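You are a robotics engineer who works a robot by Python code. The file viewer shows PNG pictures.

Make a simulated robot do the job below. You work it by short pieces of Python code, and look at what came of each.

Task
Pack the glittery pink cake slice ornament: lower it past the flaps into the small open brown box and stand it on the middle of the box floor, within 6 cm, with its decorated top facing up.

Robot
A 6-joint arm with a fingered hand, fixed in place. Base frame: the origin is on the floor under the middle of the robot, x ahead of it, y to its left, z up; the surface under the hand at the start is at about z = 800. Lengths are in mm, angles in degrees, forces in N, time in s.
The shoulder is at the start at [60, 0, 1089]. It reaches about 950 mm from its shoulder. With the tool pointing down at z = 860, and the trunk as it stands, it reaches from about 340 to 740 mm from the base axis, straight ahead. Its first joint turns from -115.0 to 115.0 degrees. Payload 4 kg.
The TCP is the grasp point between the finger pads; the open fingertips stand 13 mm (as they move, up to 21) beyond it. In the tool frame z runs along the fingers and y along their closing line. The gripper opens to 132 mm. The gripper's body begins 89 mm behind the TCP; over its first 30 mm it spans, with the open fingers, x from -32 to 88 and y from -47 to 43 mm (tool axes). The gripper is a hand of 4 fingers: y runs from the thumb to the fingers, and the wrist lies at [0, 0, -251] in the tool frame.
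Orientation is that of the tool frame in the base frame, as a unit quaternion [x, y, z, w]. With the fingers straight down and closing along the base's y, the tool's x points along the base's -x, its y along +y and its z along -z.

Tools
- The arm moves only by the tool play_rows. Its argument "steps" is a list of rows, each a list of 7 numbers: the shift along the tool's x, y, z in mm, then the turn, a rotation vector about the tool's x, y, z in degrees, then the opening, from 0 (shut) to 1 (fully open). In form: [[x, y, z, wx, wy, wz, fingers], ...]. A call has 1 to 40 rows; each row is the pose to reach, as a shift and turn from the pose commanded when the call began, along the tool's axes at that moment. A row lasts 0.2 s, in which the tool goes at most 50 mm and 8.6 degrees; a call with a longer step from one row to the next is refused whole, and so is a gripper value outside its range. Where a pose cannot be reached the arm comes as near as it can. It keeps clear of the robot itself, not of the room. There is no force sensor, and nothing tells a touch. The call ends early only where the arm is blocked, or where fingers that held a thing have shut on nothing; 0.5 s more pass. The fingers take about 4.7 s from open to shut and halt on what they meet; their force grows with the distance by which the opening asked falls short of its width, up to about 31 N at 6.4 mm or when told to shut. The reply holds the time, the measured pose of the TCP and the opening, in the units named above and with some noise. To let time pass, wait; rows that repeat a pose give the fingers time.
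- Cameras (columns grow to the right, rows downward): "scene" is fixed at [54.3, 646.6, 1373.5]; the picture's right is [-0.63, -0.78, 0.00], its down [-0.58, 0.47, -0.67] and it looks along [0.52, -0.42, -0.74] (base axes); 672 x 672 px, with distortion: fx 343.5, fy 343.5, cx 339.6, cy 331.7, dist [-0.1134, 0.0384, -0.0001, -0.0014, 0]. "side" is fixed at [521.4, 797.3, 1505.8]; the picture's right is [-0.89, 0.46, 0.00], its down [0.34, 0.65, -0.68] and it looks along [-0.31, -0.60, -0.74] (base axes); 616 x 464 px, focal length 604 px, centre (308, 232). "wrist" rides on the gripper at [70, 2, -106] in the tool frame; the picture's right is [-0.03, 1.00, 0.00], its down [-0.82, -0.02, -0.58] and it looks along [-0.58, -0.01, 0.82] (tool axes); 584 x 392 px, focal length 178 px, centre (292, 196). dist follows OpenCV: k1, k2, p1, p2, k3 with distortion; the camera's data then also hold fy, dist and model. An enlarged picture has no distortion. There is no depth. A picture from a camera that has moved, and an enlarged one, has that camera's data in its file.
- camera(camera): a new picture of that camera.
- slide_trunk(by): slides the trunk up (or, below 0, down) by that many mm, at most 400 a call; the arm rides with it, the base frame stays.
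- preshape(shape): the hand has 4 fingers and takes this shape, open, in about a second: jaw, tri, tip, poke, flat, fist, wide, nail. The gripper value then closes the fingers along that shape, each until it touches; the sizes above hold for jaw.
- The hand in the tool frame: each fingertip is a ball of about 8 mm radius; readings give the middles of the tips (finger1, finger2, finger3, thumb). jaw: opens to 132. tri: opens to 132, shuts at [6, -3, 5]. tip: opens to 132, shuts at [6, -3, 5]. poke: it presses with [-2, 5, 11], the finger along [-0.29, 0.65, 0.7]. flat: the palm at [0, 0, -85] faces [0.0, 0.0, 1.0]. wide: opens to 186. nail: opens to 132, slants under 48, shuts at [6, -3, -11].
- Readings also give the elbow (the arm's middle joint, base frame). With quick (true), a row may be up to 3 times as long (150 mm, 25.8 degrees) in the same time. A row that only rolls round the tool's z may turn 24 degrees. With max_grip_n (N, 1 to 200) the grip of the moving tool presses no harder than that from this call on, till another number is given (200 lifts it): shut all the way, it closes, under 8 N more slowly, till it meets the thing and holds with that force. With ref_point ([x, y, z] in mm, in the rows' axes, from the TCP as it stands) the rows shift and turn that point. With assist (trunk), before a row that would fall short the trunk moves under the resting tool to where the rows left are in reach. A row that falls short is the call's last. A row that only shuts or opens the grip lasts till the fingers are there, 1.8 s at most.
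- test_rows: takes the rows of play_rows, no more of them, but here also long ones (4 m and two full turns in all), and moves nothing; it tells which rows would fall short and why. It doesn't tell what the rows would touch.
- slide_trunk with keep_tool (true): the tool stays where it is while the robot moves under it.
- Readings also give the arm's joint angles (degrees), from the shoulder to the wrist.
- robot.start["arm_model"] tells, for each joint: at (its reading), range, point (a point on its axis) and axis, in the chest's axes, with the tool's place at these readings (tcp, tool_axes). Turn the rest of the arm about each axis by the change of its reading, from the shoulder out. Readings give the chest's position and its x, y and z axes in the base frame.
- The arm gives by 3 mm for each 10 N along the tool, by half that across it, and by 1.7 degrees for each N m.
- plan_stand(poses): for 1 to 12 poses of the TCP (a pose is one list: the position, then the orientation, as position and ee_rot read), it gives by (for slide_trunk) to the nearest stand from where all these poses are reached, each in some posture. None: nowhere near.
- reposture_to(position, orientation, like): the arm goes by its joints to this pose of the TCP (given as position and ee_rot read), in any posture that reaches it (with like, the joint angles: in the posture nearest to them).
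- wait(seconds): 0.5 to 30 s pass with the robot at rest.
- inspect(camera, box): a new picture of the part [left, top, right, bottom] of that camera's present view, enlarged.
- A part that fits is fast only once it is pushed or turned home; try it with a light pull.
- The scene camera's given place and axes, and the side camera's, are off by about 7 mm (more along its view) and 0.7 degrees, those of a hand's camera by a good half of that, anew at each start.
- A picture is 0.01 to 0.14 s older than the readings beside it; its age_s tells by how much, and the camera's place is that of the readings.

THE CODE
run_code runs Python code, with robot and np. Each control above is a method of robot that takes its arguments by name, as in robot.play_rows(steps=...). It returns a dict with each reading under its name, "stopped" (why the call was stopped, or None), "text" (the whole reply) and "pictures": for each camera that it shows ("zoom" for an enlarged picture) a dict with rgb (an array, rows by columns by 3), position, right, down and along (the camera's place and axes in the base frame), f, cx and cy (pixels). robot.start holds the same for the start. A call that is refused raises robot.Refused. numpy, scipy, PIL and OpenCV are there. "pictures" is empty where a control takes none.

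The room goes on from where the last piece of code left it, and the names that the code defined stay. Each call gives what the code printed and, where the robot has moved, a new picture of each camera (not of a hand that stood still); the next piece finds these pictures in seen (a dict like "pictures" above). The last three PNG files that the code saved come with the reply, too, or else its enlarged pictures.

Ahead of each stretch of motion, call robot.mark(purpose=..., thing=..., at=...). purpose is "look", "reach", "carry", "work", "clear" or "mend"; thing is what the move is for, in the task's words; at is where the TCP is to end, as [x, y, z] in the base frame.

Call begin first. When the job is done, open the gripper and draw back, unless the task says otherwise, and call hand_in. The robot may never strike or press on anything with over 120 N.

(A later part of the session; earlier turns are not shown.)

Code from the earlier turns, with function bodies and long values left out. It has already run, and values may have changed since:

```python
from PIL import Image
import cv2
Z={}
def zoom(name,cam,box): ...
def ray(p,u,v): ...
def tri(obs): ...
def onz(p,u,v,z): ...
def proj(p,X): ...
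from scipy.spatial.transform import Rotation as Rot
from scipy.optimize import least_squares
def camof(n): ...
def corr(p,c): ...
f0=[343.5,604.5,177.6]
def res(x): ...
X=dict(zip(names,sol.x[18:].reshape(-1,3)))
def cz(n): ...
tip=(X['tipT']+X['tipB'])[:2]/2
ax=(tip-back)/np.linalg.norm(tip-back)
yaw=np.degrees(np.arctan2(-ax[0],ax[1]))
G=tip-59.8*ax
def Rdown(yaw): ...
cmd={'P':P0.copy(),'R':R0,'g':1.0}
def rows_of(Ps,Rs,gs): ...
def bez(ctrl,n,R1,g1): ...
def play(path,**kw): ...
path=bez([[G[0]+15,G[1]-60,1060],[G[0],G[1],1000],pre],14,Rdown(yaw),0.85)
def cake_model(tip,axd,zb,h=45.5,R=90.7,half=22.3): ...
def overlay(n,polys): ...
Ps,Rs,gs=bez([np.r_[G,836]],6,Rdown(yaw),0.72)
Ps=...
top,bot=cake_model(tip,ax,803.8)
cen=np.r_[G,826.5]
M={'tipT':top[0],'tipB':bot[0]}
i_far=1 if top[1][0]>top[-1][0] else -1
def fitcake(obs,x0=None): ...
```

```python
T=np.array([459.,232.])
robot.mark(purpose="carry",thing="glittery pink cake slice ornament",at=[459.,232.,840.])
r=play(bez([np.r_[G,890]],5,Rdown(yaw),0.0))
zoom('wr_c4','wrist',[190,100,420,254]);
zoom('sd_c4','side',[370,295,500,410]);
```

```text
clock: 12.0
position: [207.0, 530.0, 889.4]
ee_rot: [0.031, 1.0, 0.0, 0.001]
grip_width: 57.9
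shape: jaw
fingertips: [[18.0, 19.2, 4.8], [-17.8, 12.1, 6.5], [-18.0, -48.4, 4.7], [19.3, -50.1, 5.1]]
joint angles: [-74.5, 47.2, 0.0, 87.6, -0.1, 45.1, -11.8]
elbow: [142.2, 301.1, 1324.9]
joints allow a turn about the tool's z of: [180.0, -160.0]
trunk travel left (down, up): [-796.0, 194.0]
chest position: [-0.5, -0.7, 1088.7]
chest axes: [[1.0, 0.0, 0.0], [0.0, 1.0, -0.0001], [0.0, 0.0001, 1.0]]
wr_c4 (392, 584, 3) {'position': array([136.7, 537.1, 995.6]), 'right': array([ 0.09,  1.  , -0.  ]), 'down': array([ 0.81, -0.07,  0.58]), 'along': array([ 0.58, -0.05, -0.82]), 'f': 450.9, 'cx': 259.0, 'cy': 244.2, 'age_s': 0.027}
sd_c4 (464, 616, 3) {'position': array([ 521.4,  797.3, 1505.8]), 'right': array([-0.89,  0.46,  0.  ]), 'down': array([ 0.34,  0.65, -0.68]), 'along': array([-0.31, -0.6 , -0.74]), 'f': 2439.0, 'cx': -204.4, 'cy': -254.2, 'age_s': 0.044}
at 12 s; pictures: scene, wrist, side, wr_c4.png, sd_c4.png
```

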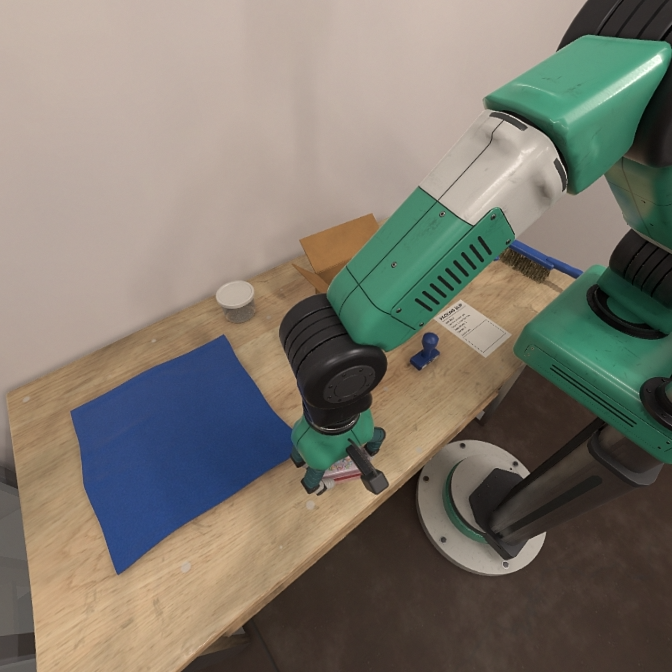

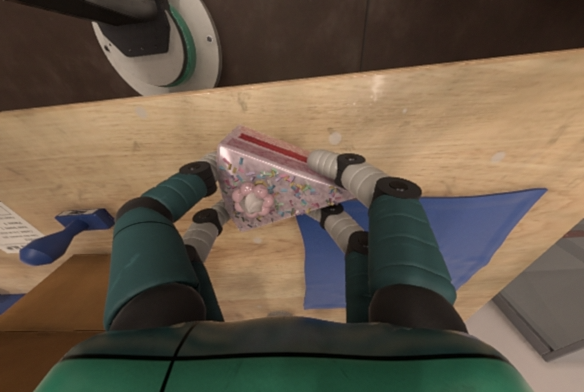

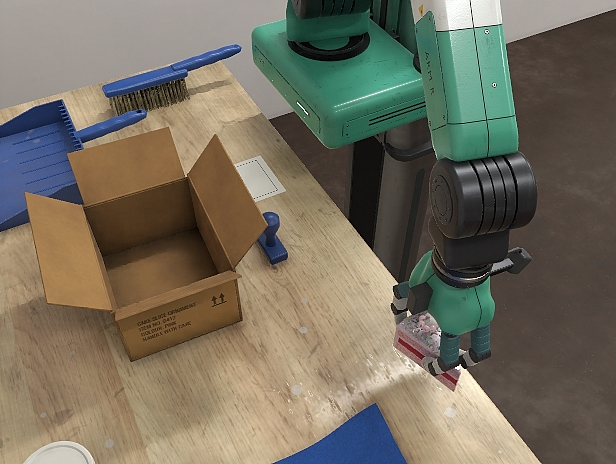

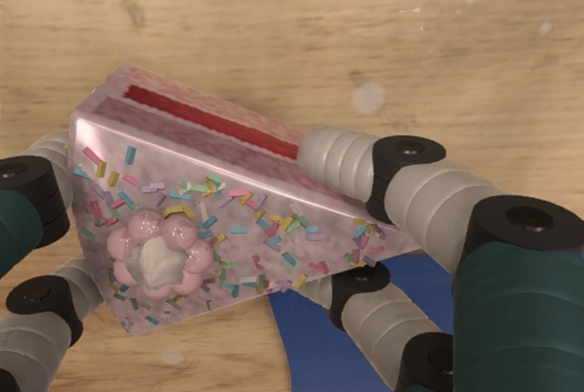

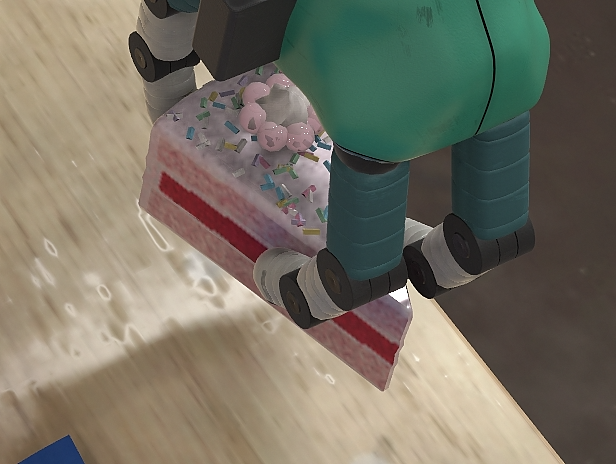

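```python
from scipy.spatial import cKDTree
def quad(a,b,c,d,n=30):
    u,v=np.meshgrid(np.linspace(0,1,n),np.linspace(0,1,n));u=u.ravel()[:,None];v=v.ravel()[:,None]
    return (1-v)*((1-u)*a+u*b)+v*((1-u)*d+u*c)
dn=np.array([0,0,-100.])
boxpts=np.vstack([quad(X['rimNL'],X['rimNR'],X['flNR'],X['flNL']),quad(X['rimFL'],X['rimFR'],X['flFR'],X['flFL']),quad(X['rimNL'],X['rimFL'],X['flLF'],X['flLN']),quad(X['rimNR'],X['rimFR'],X['flRF'],X['flRN'])]+[quad(X[a],X[b],X[b]+dn,X[a]+dn) for a,b in [('rimNL','rimNR'),('rimFL','rimFR'),('rimNL','rimFL'),('rimNR','rimFR')]])
tree=cKDTree(boxpts)
Rg=Rdown(yaw)
cakeT=Rg.inv().apply(np.vstack([top,bot])+[-.6,-15.5,0]-np.r_[G,836])
handT=np.array([[x,y,z] for x in(-32,32) for y in(-72,72) for z in(10,-45)]+[[x,y,z] for y in(-18,22) for x,z in((88,-92),(104,-128))]+[[-55,y,-110] for y in(-25,25)])
def clear(Ps):
    return [round(float(tree.query(P+Rg.apply(np.vstack([cakeT,handT])))[0].min())) for P in Ps]
path=bez([np.r_[G,1090],[330,385,1090],np.r_[T,1130],np.r_[T,1010]],22,Rg,0.0)
cl=clear(path[0]);print(np.c_[path[0],cl])
print('descent',clear([np.r_[T,z] for z in range(1000,835,-20)]))
t=robot.test_rows(steps=rows_of(*path))['text'];print(t)
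if min(cl)>30 and 'every row is in reach' in t:
    r=play(path)
    zoom('wr_b5','wrist',[140,70,450,278]);
    overlay('wr_b5',[np.array([X[k] for k in('rimNL','rimNR','rimFR','rimFL')])])
    zoom('sd_b5','side',[80,190,260,325]);
```

```text
[[ 206.58  531.79  893.25  165.  ]
 [ 206.76  531.58  902.61  163.  ]
 [ 207.52  530.68  917.41  160.  ]
 [ 209.53  528.29  936.89  156.  ]
 [ 213.75  523.28  959.96  152.  ]
 [ 221.25  514.35  985.01  138.  ]
 [ 232.87  500.54 1009.8   123.  ]
 [ 248.61  481.84 1032.13  107.  ]
 [ 267.68  459.17 1050.69   93.  ]
 [ 289.02  433.82 1065.22   85.  ]
 [ 311.69  406.89 1075.97   76.  ]
 [ 334.92  379.29 1083.31   76.  ]
 [ 358.08  351.78 1087.45   80.  ]
 [ 380.61  325.04 1088.44   83.  ]
 [ 401.9   299.76 1086.03   87.  ]
 [ 421.26  276.79 1079.76   93.  ]
 [ 437.63  257.36 1068.97   98.  ]
 [ 449.51  243.26 1053.77   98.  ]
 [ 455.99  235.57 1036.9    90.  ]
 [ 458.42  232.69 1022.57   78.  ]
 [ 458.96  232.04 1013.25   70.  ]
 [ 459.    232.   1010.     68.  ]]
descent [60, 45, 35, 23, 19, 19, 19, 19, 6]
every row is in reach
fingertips at the last pose, as now bent (base frame): [[442.0, 252.0, 1005.0], [478.0, 243.0, 1004.0], [474.0, 181.0, 1005.0], [437.0, 183.0, 1005.0]]
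clock: 16.9
position: [459.1, 231.7, 1009.5]
ee_rot: [0.031, 1.0, 0.0, 0.001]
grip_width: 56.0
shape: jaw
fingertips: [[18.3, 19.8, 5.1], [-18.9, 13.9, 7.6], [-18.0, -48.4, 4.7], [19.2, -48.8, 4.9]]
joint angles: [-30.1, 26.1, 0.0, 103.2, -0.1, 50.6, -56.2]
elbow: [236.3, 104.0, 1419.9]
joints allow a turn about the tool's z of: [220.0, -110.0]
trunk travel left (down, up): [-796.0, 194.0]
chest position: [-0.5, -0.8, 1088.8]
chest axes: [[1.0, 0.0, 0.0], [0.0, 1.0, 0.0], [0.0, 0.0, 1.0]]
wr_b5 (392, 584, 3) {'position': array([ 389.2,  237.5, 1115.5]), 'right': array([0.09, 1.  , 0.  ]), 'down': array([ 0.81, -0.07,  0.58]), 'along': array([ 0.58, -0.05, -0.82]), 'f': 334.5, 'cx': 286.3, 'cy': 237.4, 'age_s': 0.036}
sd_b5 (464, 616, 3) {'position': array([ 521.4,  797.3, 1505.8]), 'right': array([-0.89,  0.46,  0.  ]), 'down': array([ 0.34,  0.65, -0.68]), 'along': array([-0.31, -0.6 , -0.74]), 'f': 2068.7, 'cx': 780.3, 'cy': 144.7, 'age_s': 0.02}
at 17 s; pictures: scene, wrist, side, wr_b5.png, sd_b5.png
```

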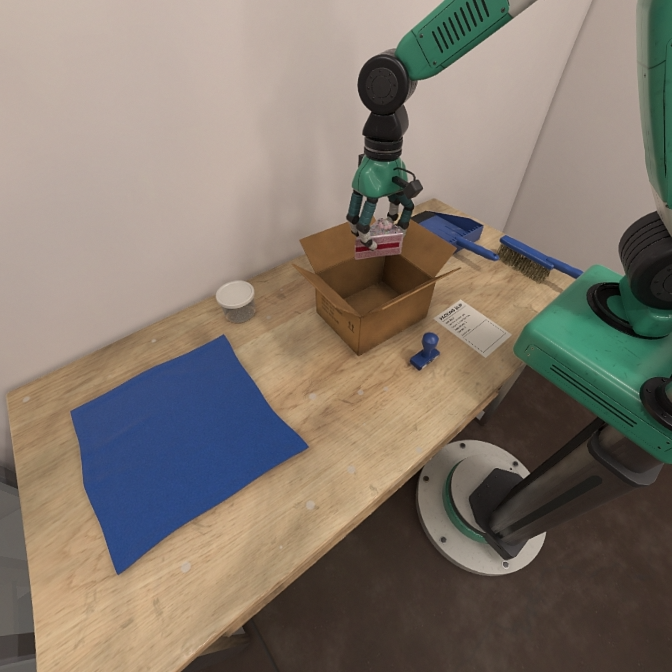

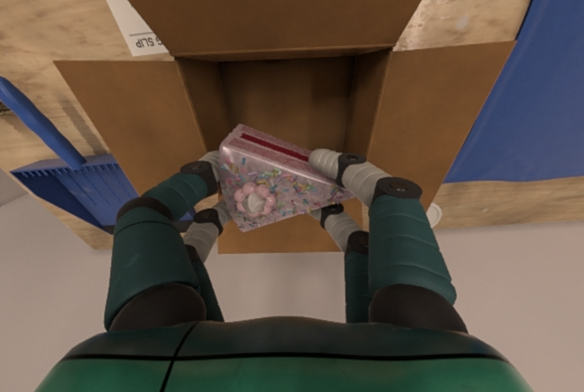

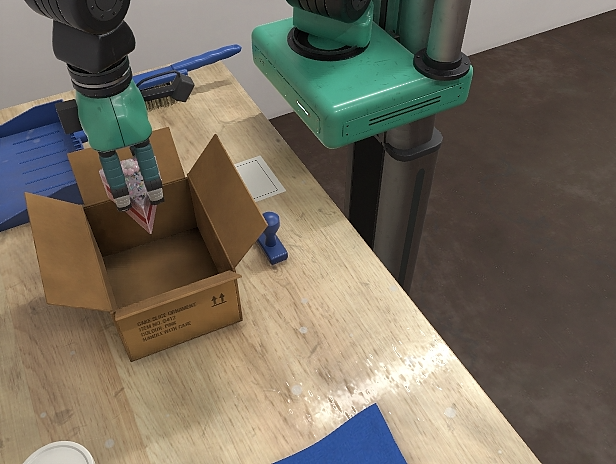

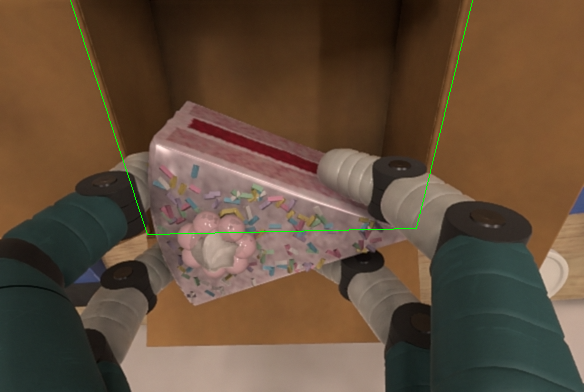

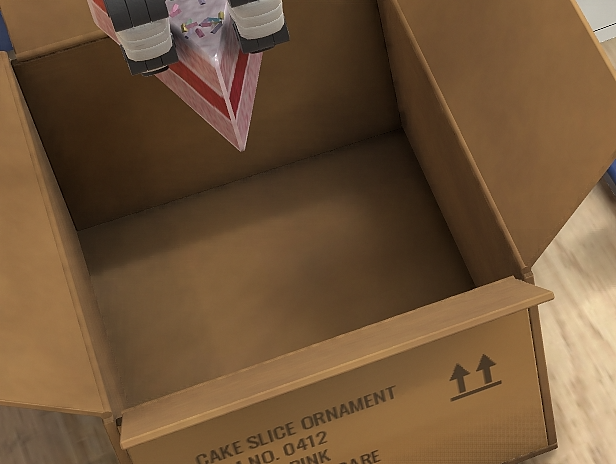

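```python
def bright(n,g=0.55):
    im=(255*(Z[n]['rgb']/255.)**g).astype(np.uint8);Image.fromarray(im).save(n+'.png')
zoom('sc_b5','scene',[325,205,435,315]);bright('sc_b5')
zoom('wr_b6','wrist',[190,30,380,157]);bright('wr_b6')
zoom('sd_b6','side',[90,150,220,270]);bright('sd_b6')
```

```text
sc_b5 (672, 672, 3) {'position': array([  54.3,  646.6, 1373.5]), 'right': array([-0.63, -0.78,  0.  ]), 'down': array([-0.58,  0.47, -0.67]), 'along': array([ 0.52, -0.42, -0.74]), 'f': 2039.9, 'cx': 89.1, 'cy': 771.2, 'age_s': 0.035}
wr_b6 (392, 584, 3) {'position': array([ 389.2,  237.5, 1115.5]), 'right': array([0.09, 1.  , 0.  ]), 'down': array([ 0.81, -0.07,  0.58]), 'along': array([ 0.58, -0.05, -0.82]), 'f': 545.8, 'cx': 313.5, 'cy': 511.1, 'age_s': 0.036}
sd_b6 (464, 616, 3) {'position': array([ 521.4,  797.3, 1505.8]), 'right': array([-0.89,  0.46,  0.  ]), 'down': array([ 0.34,  0.65, -0.68]), 'along': array([-0.31, -0.6 , -0.74]), 'f': 2337.4, 'cx': 899.6, 'cy': 317.1, 'age_s': 0.02}
at 17 s; pictures: sc_b5.png, wr_b6.png, sd_b6.png
```

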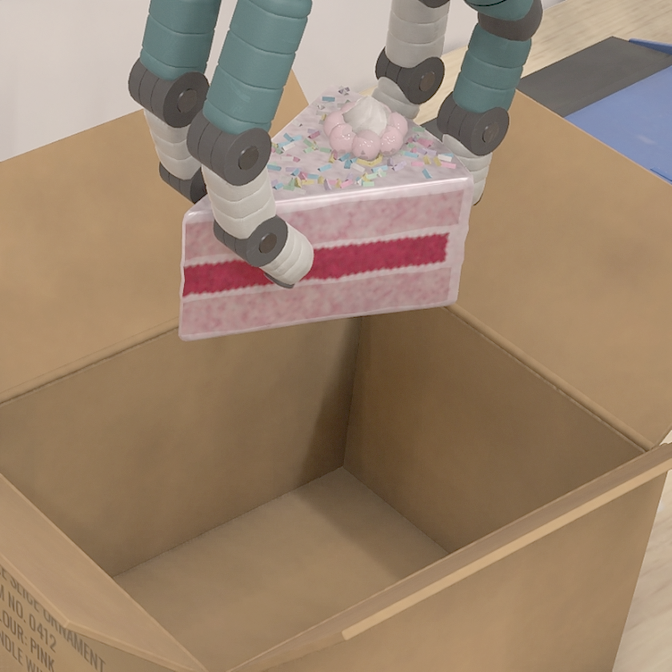

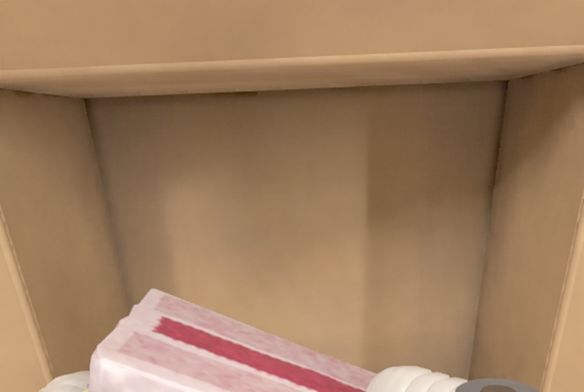

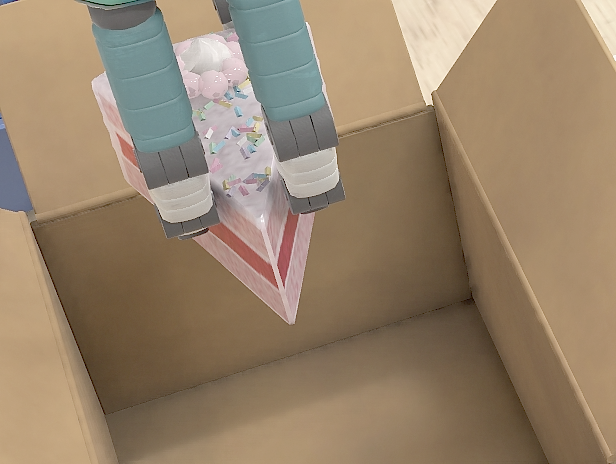

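```python
print('floor FR',tri([(cz('sc_b5'),343,466),(cz('sd_b6'),100,416),(cz('wr_box'),201,187)]))
print('floor FR sc+wr',tri([(cz('sc_b5'),343,466),(cz('wr_box'),201,187)]))
for z in (804,807,810,813):
    print(z,'right edge side',onz(cz('sd_b6'),106,414,z),onz(cz('sd_b6'),472,297,z),'wrist',onz(cz('wr_b6'),87,100,z),onz(cz('wr_b6'),129,300,z),'scene',onz(cz('sc_b5'),343,466,z),onz(cz('sc_b5'),449,552,z))
    print('   left edge wrist',onz(cz('wr_b6'),506,82,z),onz(cz('wr_b6'),478,360,z),'far edge wrist',onz(cz('wr_box'),201,187,z),onz(cz('wr_box'),385,191,z),'scene',onz(cz('sc_b5'),114,577,z))
x,W=fitcake([('tipT','sc_b5',184,210),('tipB','sc_b5',179,339),('nearT','sc_b5',473,178),('nearB','sc_b5',457,303),('tipB','sd_b6',292,325),('tipT','sd_b6',262,224),('farT','sd_b6',91,81),('nearT','wr_b5',152,139),('farT','wr_b5',194,305),('nearB','wr_b5',188,100)],np.array([252,-315,173,0,0,0.]))
```

```text
floor FR (array([522.4, 125.1, 807.9]), [0.5, 0.6, 0.8])
floor FR sc+wr (array([520.3, 126.6, 810.1]), [0.1, 0.1])
804 right edge side [520.5 120.9 804. ] [369.5 128.8 804. ] wrist [373.8 135.4 804. ] [461.4 129.6 804. ] scene [525.5 120.9 804. ] [458.5 124.8 804. ]
   left edge wrist [384.2 324.9 804. ] [512.7 323.3 804. ] far edge wrist [524.8 124.5 804. ] [535.4 319.  804. ] scene [531.9 242.2 804. ]
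807 right edge side [520.5 123.8 807. ] [370.1 131.7 807. ] wrist [374.  136.4 807. ] [460.7 130.6 807. ] scene [523.  123.6 807. ] [456.4 127.6 807. ]
   left edge wrist [384.3 324.1 807. ] [511.5 322.5 807. ] far edge wrist [522.5 125.6 807. ] [533.  318.5 807. ] scene [529.3 244.3 807. ]
810 right edge side [520.5 126.6 810. ] [370.8 134.5 810. ] wrist [374.2 137.3 810. ] [460.  131.6 810. ] scene [520.6 126.4 810. ] [454.2 130.3 810. ]
   left edge wrist [384.3 323.2 810. ] [510.3 321.7 810. ] far edge wrist [520.2 126.6 810. ] [530.6 318.1 810. ] scene [526.8 246.5 810. ]
813 right edge side [520.5 129.5 813. ] [371.4 137.4 813. ] wrist [374.4 138.3 813. ] [459.4 132.7 813. ] scene [518.1 129.2 813. ] [452.1 133.1 813. ]
   left edge wrist [384.4 322.4 813. ] [509.2 320.8 813. ] far edge wrist [517.9 127.6 813. ] [528.2 317.7 813. ] scene [524.3 248.6 813. ]
[ 249.6  -314.34  172.03   -0.27    0.56   -0.55] [ 0.28  0.74  0.33  0.25  0.02  0.19 -0.53  0.27 -0.19  0.16 -0.42 -0.31
 -0.11 -0.03 -0.23  0.1   0.17  0.58  0.19 -0.6 ]
tipT [ 460.79  277.21 1021.01]
tipB [460.35 277.   975.51]
farT [ 488.94  190.99 1021.13]
farB [488.5  190.77 975.64]
nearT [ 420.3   196.05 1021.78]
nearB [419.86 195.84 976.28]
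at 17 s; pictures: none, as the robot has not moved
```

```python
robot.mark(purpose="carry",thing="glittery pink cake slice ornament",at=[459.,232.,841.5])
r=play(bez([np.r_[T,841.5]],13,Rg,0.0))
zoom('wr_b7','wrist',[140,70,450,278]);bright('wr_b7',.7)
zoom('sd_b7','side',[10,115,290,375]);
zoom('sc_b7','scene',[280,195,470,375]);
```

```text
clock: 19.7
position: [459.2, 230.4, 841.8]
ee_rot: [0.031, 1.0, 0.0, 0.0]
grip_width: 55.2
shape: jaw
fingertips: [[18.2, 19.4, 5.5], [-17.2, 13.0, 8.0], [-18.2, -47.9, 5.5], [19.2, -48.8, 4.9]]
joint angles: [-30.1, 43.5, 0.0, 110.5, -0.1, 26.0, -56.3]
elbow: [315.8, 147.8, 1344.3]
joints allow a turn about the tool's z of: [230.0, -110.0]
trunk travel left (down, up): [-796.0, 194.0]
chest position: [-0.5, -0.8, 1088.8]
chest axes: [[1.0, 0.0, 0.0], [0.0, 1.0, 0.0], [0.0, 0.0, 1.0]]
wr_b7 (392, 584, 3) {'position': array([390.5, 236.9, 947.4]), 'right': array([ 0.09,  1.  , -0.  ]), 'down': array([ 0.81, -0.07,  0.58]), 'along': array([ 0.58, -0.05, -0.82]), 'f': 334.5, 'cx': 286.3, 'cy': 237.4, 'age_s': 0.039}
sd_b7 (464, 616, 3) {'position': array([ 521.4,  797.3, 1505.8]), 'right': array([-0.89,  0.46,  0.  ]), 'down': array([ 0.34,  0.65, -0.68]), 'along': array([-0.31, -0.6 , -0.74]), 'f': 1078.8, 'cx': 549.7, 'cy': 208.8, 'age_s': 0.022}
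sc_b7 (672, 672, 3) {'position': array([  54.3,  646.6, 1373.5]), 'right': array([-0.63, -0.78,  0.  ]), 'down': array([-0.58,  0.47, -0.67]), 'along': array([ 0.52, -0.42, -0.74]), 'f': 1178.7, 'cx': 208.1, 'cy': 502.9, 'age_s': 0.038}
at 20 s; pictures: scene, wrist, side, wr_b7.png, sd_b7.png, sc_b7.png
```

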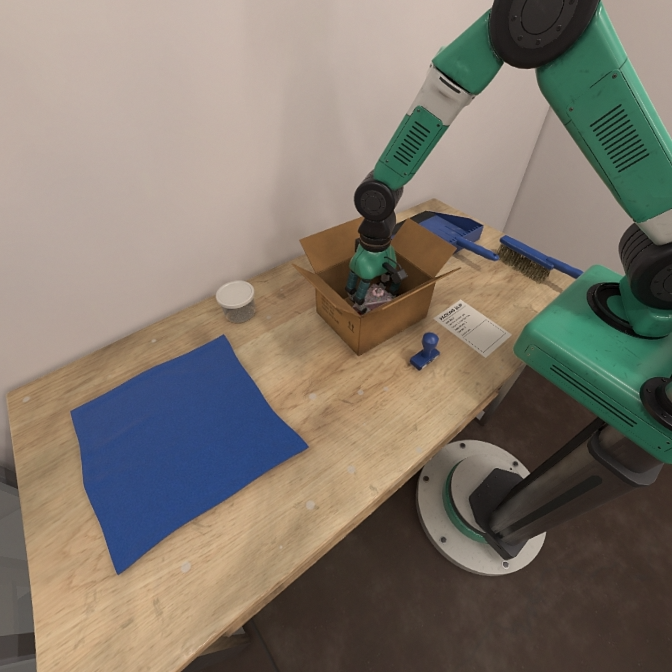

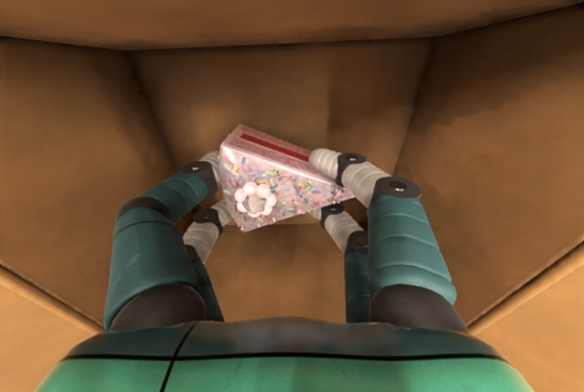

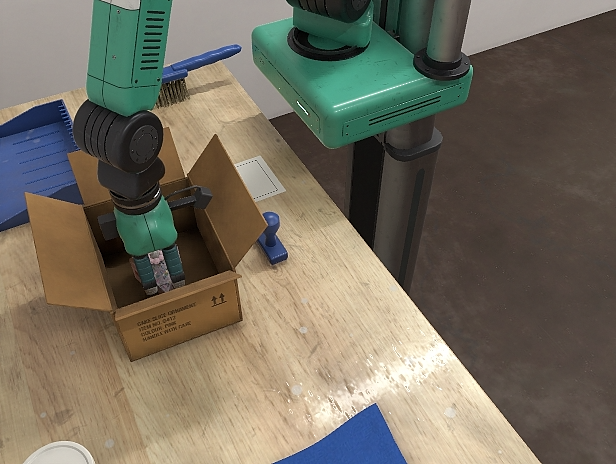

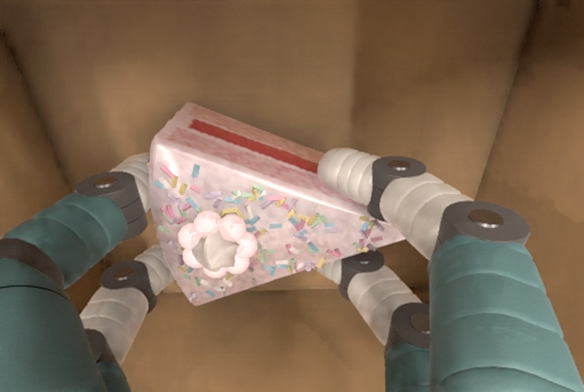

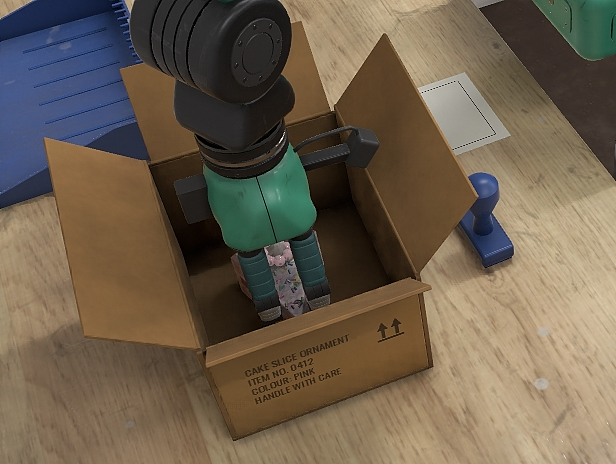

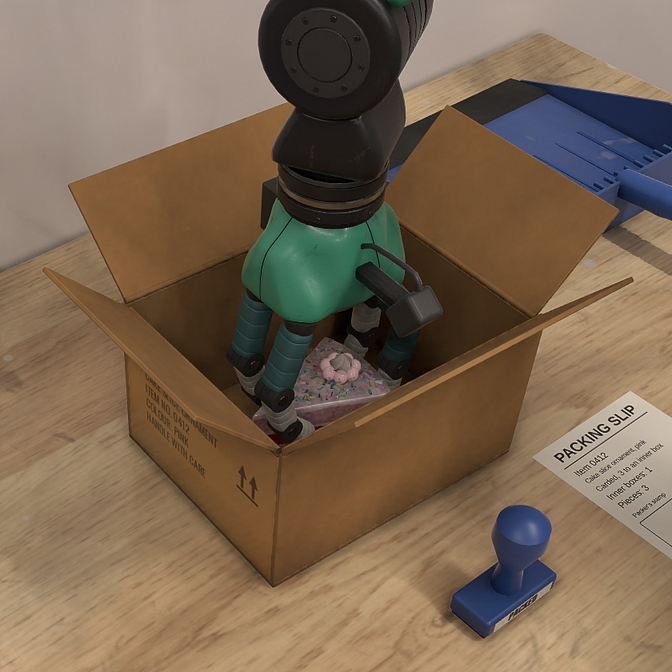

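```python
robot.mark(purpose="clear",thing="glittery pink cake slice ornament",at=[459.,232.,1060.])
Pq=np.r_[T,841.0]
r=play(([Pq,Pq],[Rg,Rg],[0.8,0.8]))
zoom('wr_b8','wrist',[140,70,450,278]);bright('wr_b8',.7)
zoom('sc_b8','scene',[310,235,440,365]);
```

```text
clock: 21.4
position: [459.4, 230.5, 842.1]
ee_rot: [0.031, 1.0, 0.0, 0.001]
grip_width: 107.0
shape: jaw
fingertips: [[17.8, 60.8, 5.1], [-18.8, 60.2, 5.3], [-18.1, -60.4, 6.0], [18.3, -59.7, 5.2]]
joint angles: [-30.1, 43.4, 0.0, 110.5, -0.1, 26.0, -56.2]
elbow: [314.3, 145.5, 1347.0]
joints allow a turn about the tool's z of: [230.0, -110.0]
trunk travel left (down, up): [-796.0, 194.0]
chest position: [-0.5, -0.8, 1088.8]
chest axes: [[1.0, 0.0, 0.0], [0.0, 1.0, 0.0], [0.0, 0.0, 1.0]]
wr_b8 (392, 584, 3) {'position': array([390.6, 237. , 947.7]), 'right': array([ 0.09,  1.  , -0.  ]), 'down': array([ 0.81, -0.07,  0.58]), 'along': array([ 0.58, -0.05, -0.82]), 'f': 334.5, 'cx': 286.3, 'cy': 237.4, 'age_s': 0.03}
sc_b8 (672, 672, 3) {'position': array([  54.3,  646.6, 1373.5]), 'right': array([-0.63, -0.78,  0.  ]), 'down': array([-0.58,  0.47, -0.67]), 'along': array([ 0.52, -0.42, -0.74]), 'f': 1745.0, 'cx': 151.6, 'cy': 500.7, 'age_s': 0.029}
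at 21 s; pictures: scene, wrist, side, wr_b8.png, sc_b8.png
```

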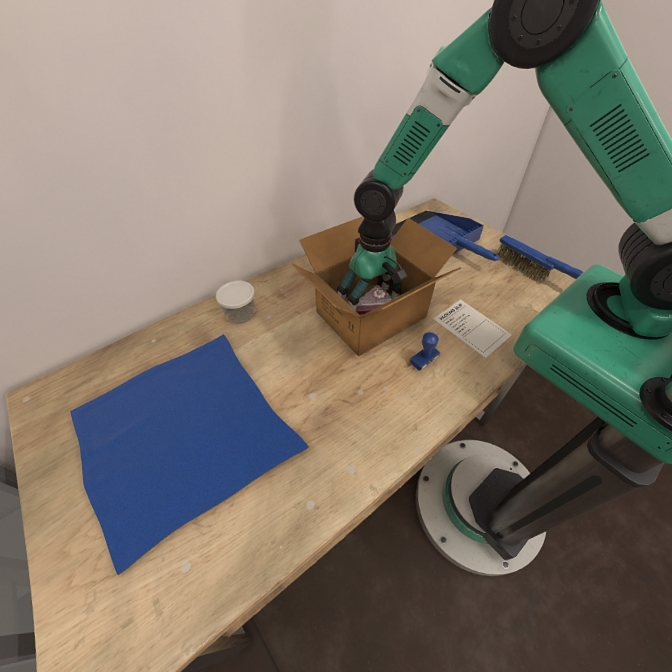

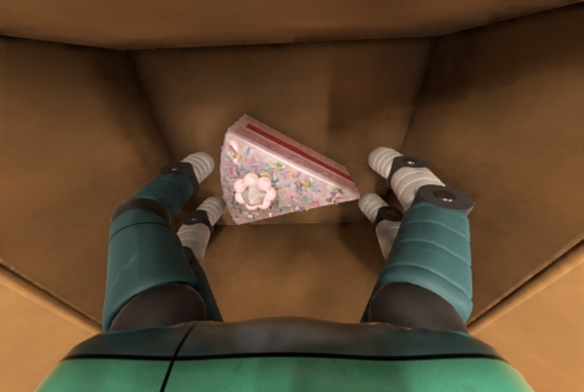

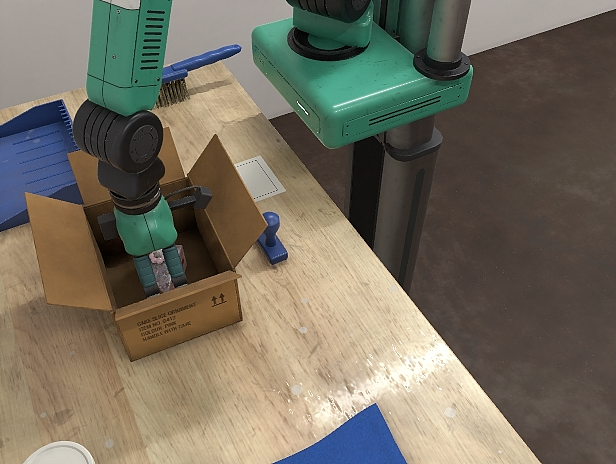

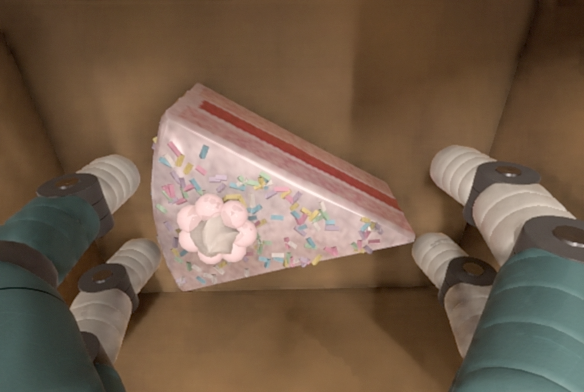

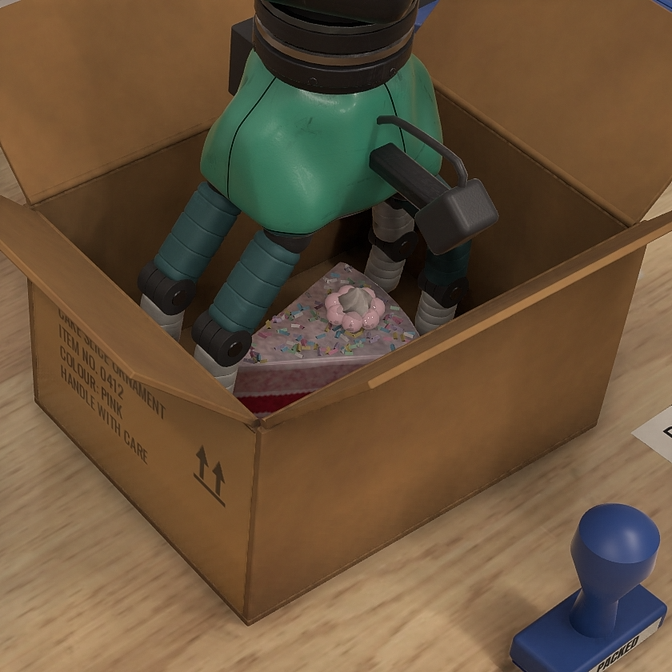

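```python
Ps,Rs,gs=bez([np.r_[T,1060]],11,Rg,0.8)
gs=[0.8+0.2*float(np.clip((P[2]-960)/100,0,1)) for P in Ps]
r=play((Ps,Rs,gs))
zoom('wr_b9','wrist',[190,40,380,167]);bright('wr_b9',.7)
zoom('sd_b9','side',[10,115,290,375]);
zoom('sc_b9','scene',[280,195,470,375]);
```

```text
clock: 23.9
position: [457.9, 230.6, 1061.0]
ee_rot: [0.031, 1.0, 0.0, 0.001]
grip_width: 131.3
shape: jaw
fingertips: [[18.5, 74.5, 5.3], [-18.3, 75.1, 5.2], [-17.7, -74.4, 4.6], [18.6, -73.9, 4.1]]
joint angles: [-30.2, 22.5, 0.0, 98.5, -0.1, 58.8, -56.2]
elbow: [217.9, 92.6, 1435.4]
joints allow a turn about the tool's z of: [220.0, -110.0]
trunk travel left (down, up): [-796.0, 194.0]
chest position: [-0.6, -0.9, 1088.8]
chest axes: [[1.0, 0.0, 0.0001], [0.0, 1.0, 0.0001], [-0.0001, -0.0001, 1.0]]
wr_b9 (392, 584, 3) {'position': array([ 390. ,  237.1, 1166.1]), 'right': array([ 0.09,  1.  , -0.  ]), 'down': array([ 0.81, -0.07,  0.58]), 'along': array([ 0.58, -0.05, -0.82]), 'f': 545.8, 'cx': 313.5, 'cy': 480.3, 'age_s': 0.018}
sd_b9 (464, 616, 3) {'position': array([ 521.4,  797.3, 1505.8]), 'right': array([-0.89,  0.46,  0.  ]), 'down': array([ 0.34,  0.65, -0.68]), 'along': array([-0.31, -0.6 , -0.74]), 'f': 1078.8, 'cx': 549.7, 'cy': 208.8, 'age_s': 0.035}
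sc_b9 (672, 672, 3) {'position': array([  54.3,  646.6, 1373.5]), 'right': array([-0.63, -0.78,  0.  ]), 'down': array([-0.58,  0.47, -0.67]), 'along': array([ 0.52, -0.42, -0.74]), 'f': 1178.7, 'cx': 208.1, 'cy': 502.9, 'age_s': 0.017}
at 24 s; pictures: scene, wrist, side, wr_b9.png, sd_b9.png, sc_b9.png
```

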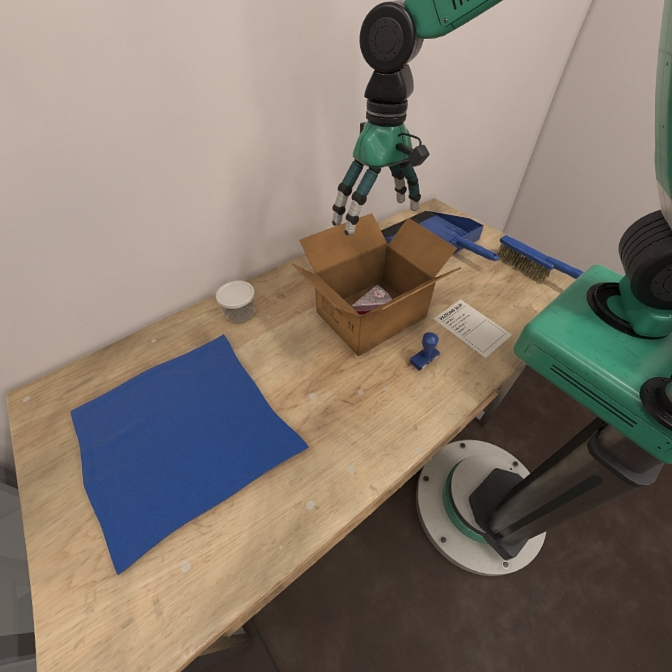

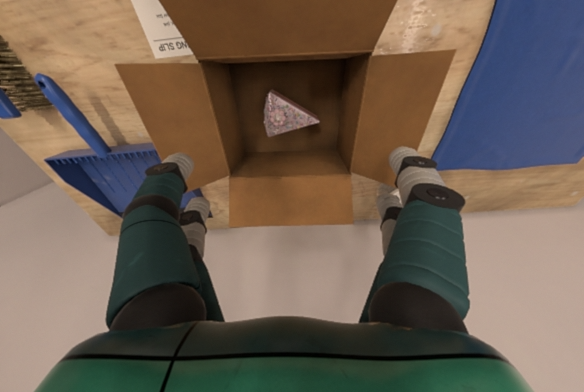

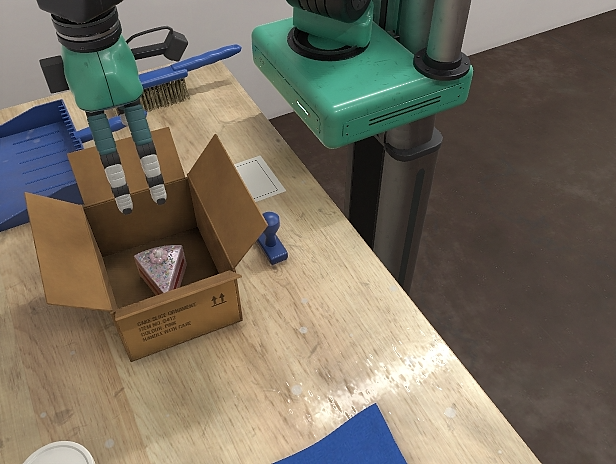

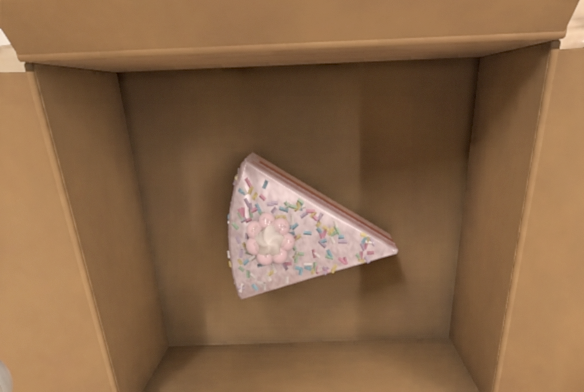

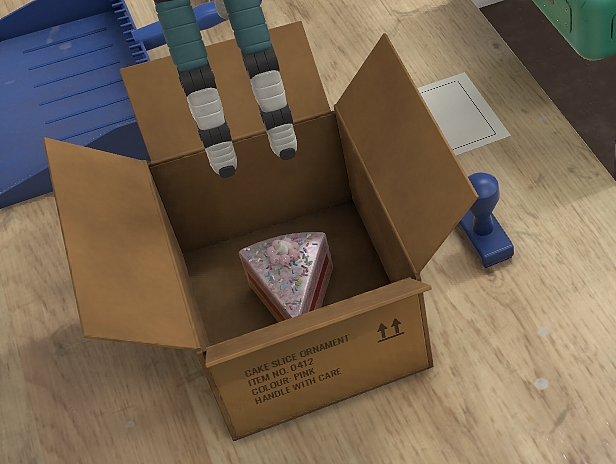

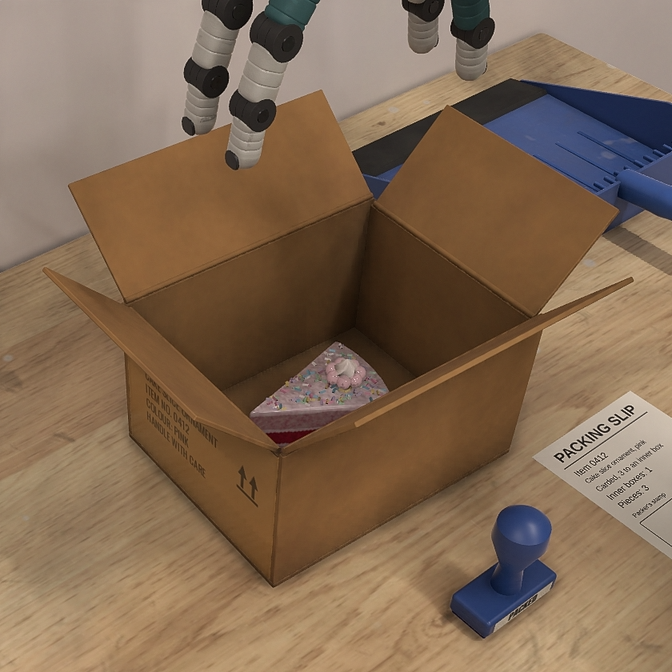

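```python
x,W=fitcake([('tipT','wr_b9',398,251),('farT','wr_b9',240,299),('nearT','wr_b9',243,160),('farT','sd_b9',238,251),('nearT','sd_b9',325,233),('tipT','sc_b9',249,413),('farT','sc_b9',337,341)],np.array([245,-315,5,0,0,0.]))
bc=np.mean([X[k] for k in('rimNL','rimNR','rimFR','rimFL')],0)
print('slice centre',cen+x[:3],'box middle',bc[:2],'off',np.linalg.norm((cen+x[:3]-bc)[:2]))
```

```text
[ 246.65 -314.91    4.43   -1.56    0.75   -8.3 ] [-0.29 -0.35 -0.23 -0.92  0.61 -1.23 -0.67  0.18 -1.22  0.04 -0.13 -0.24
 -0.48 -0.43]
tipT [465.95 275.97 852.01]
tipB [465.27 274.79 806.53]
farT [482.24 186.77 854.1 ]
farB [481.56 185.58 808.62]
nearT [414.9  201.05 854.73]
nearB [414.22 199.86 809.25]
slice centre [453.22 216.9  830.93] box middle [451.32 226.3 ] off 9.591231097484396
at 24 s; pictures: none, as the robot has not moved
```

Request:
hand_in()

```text
Handed in.
```

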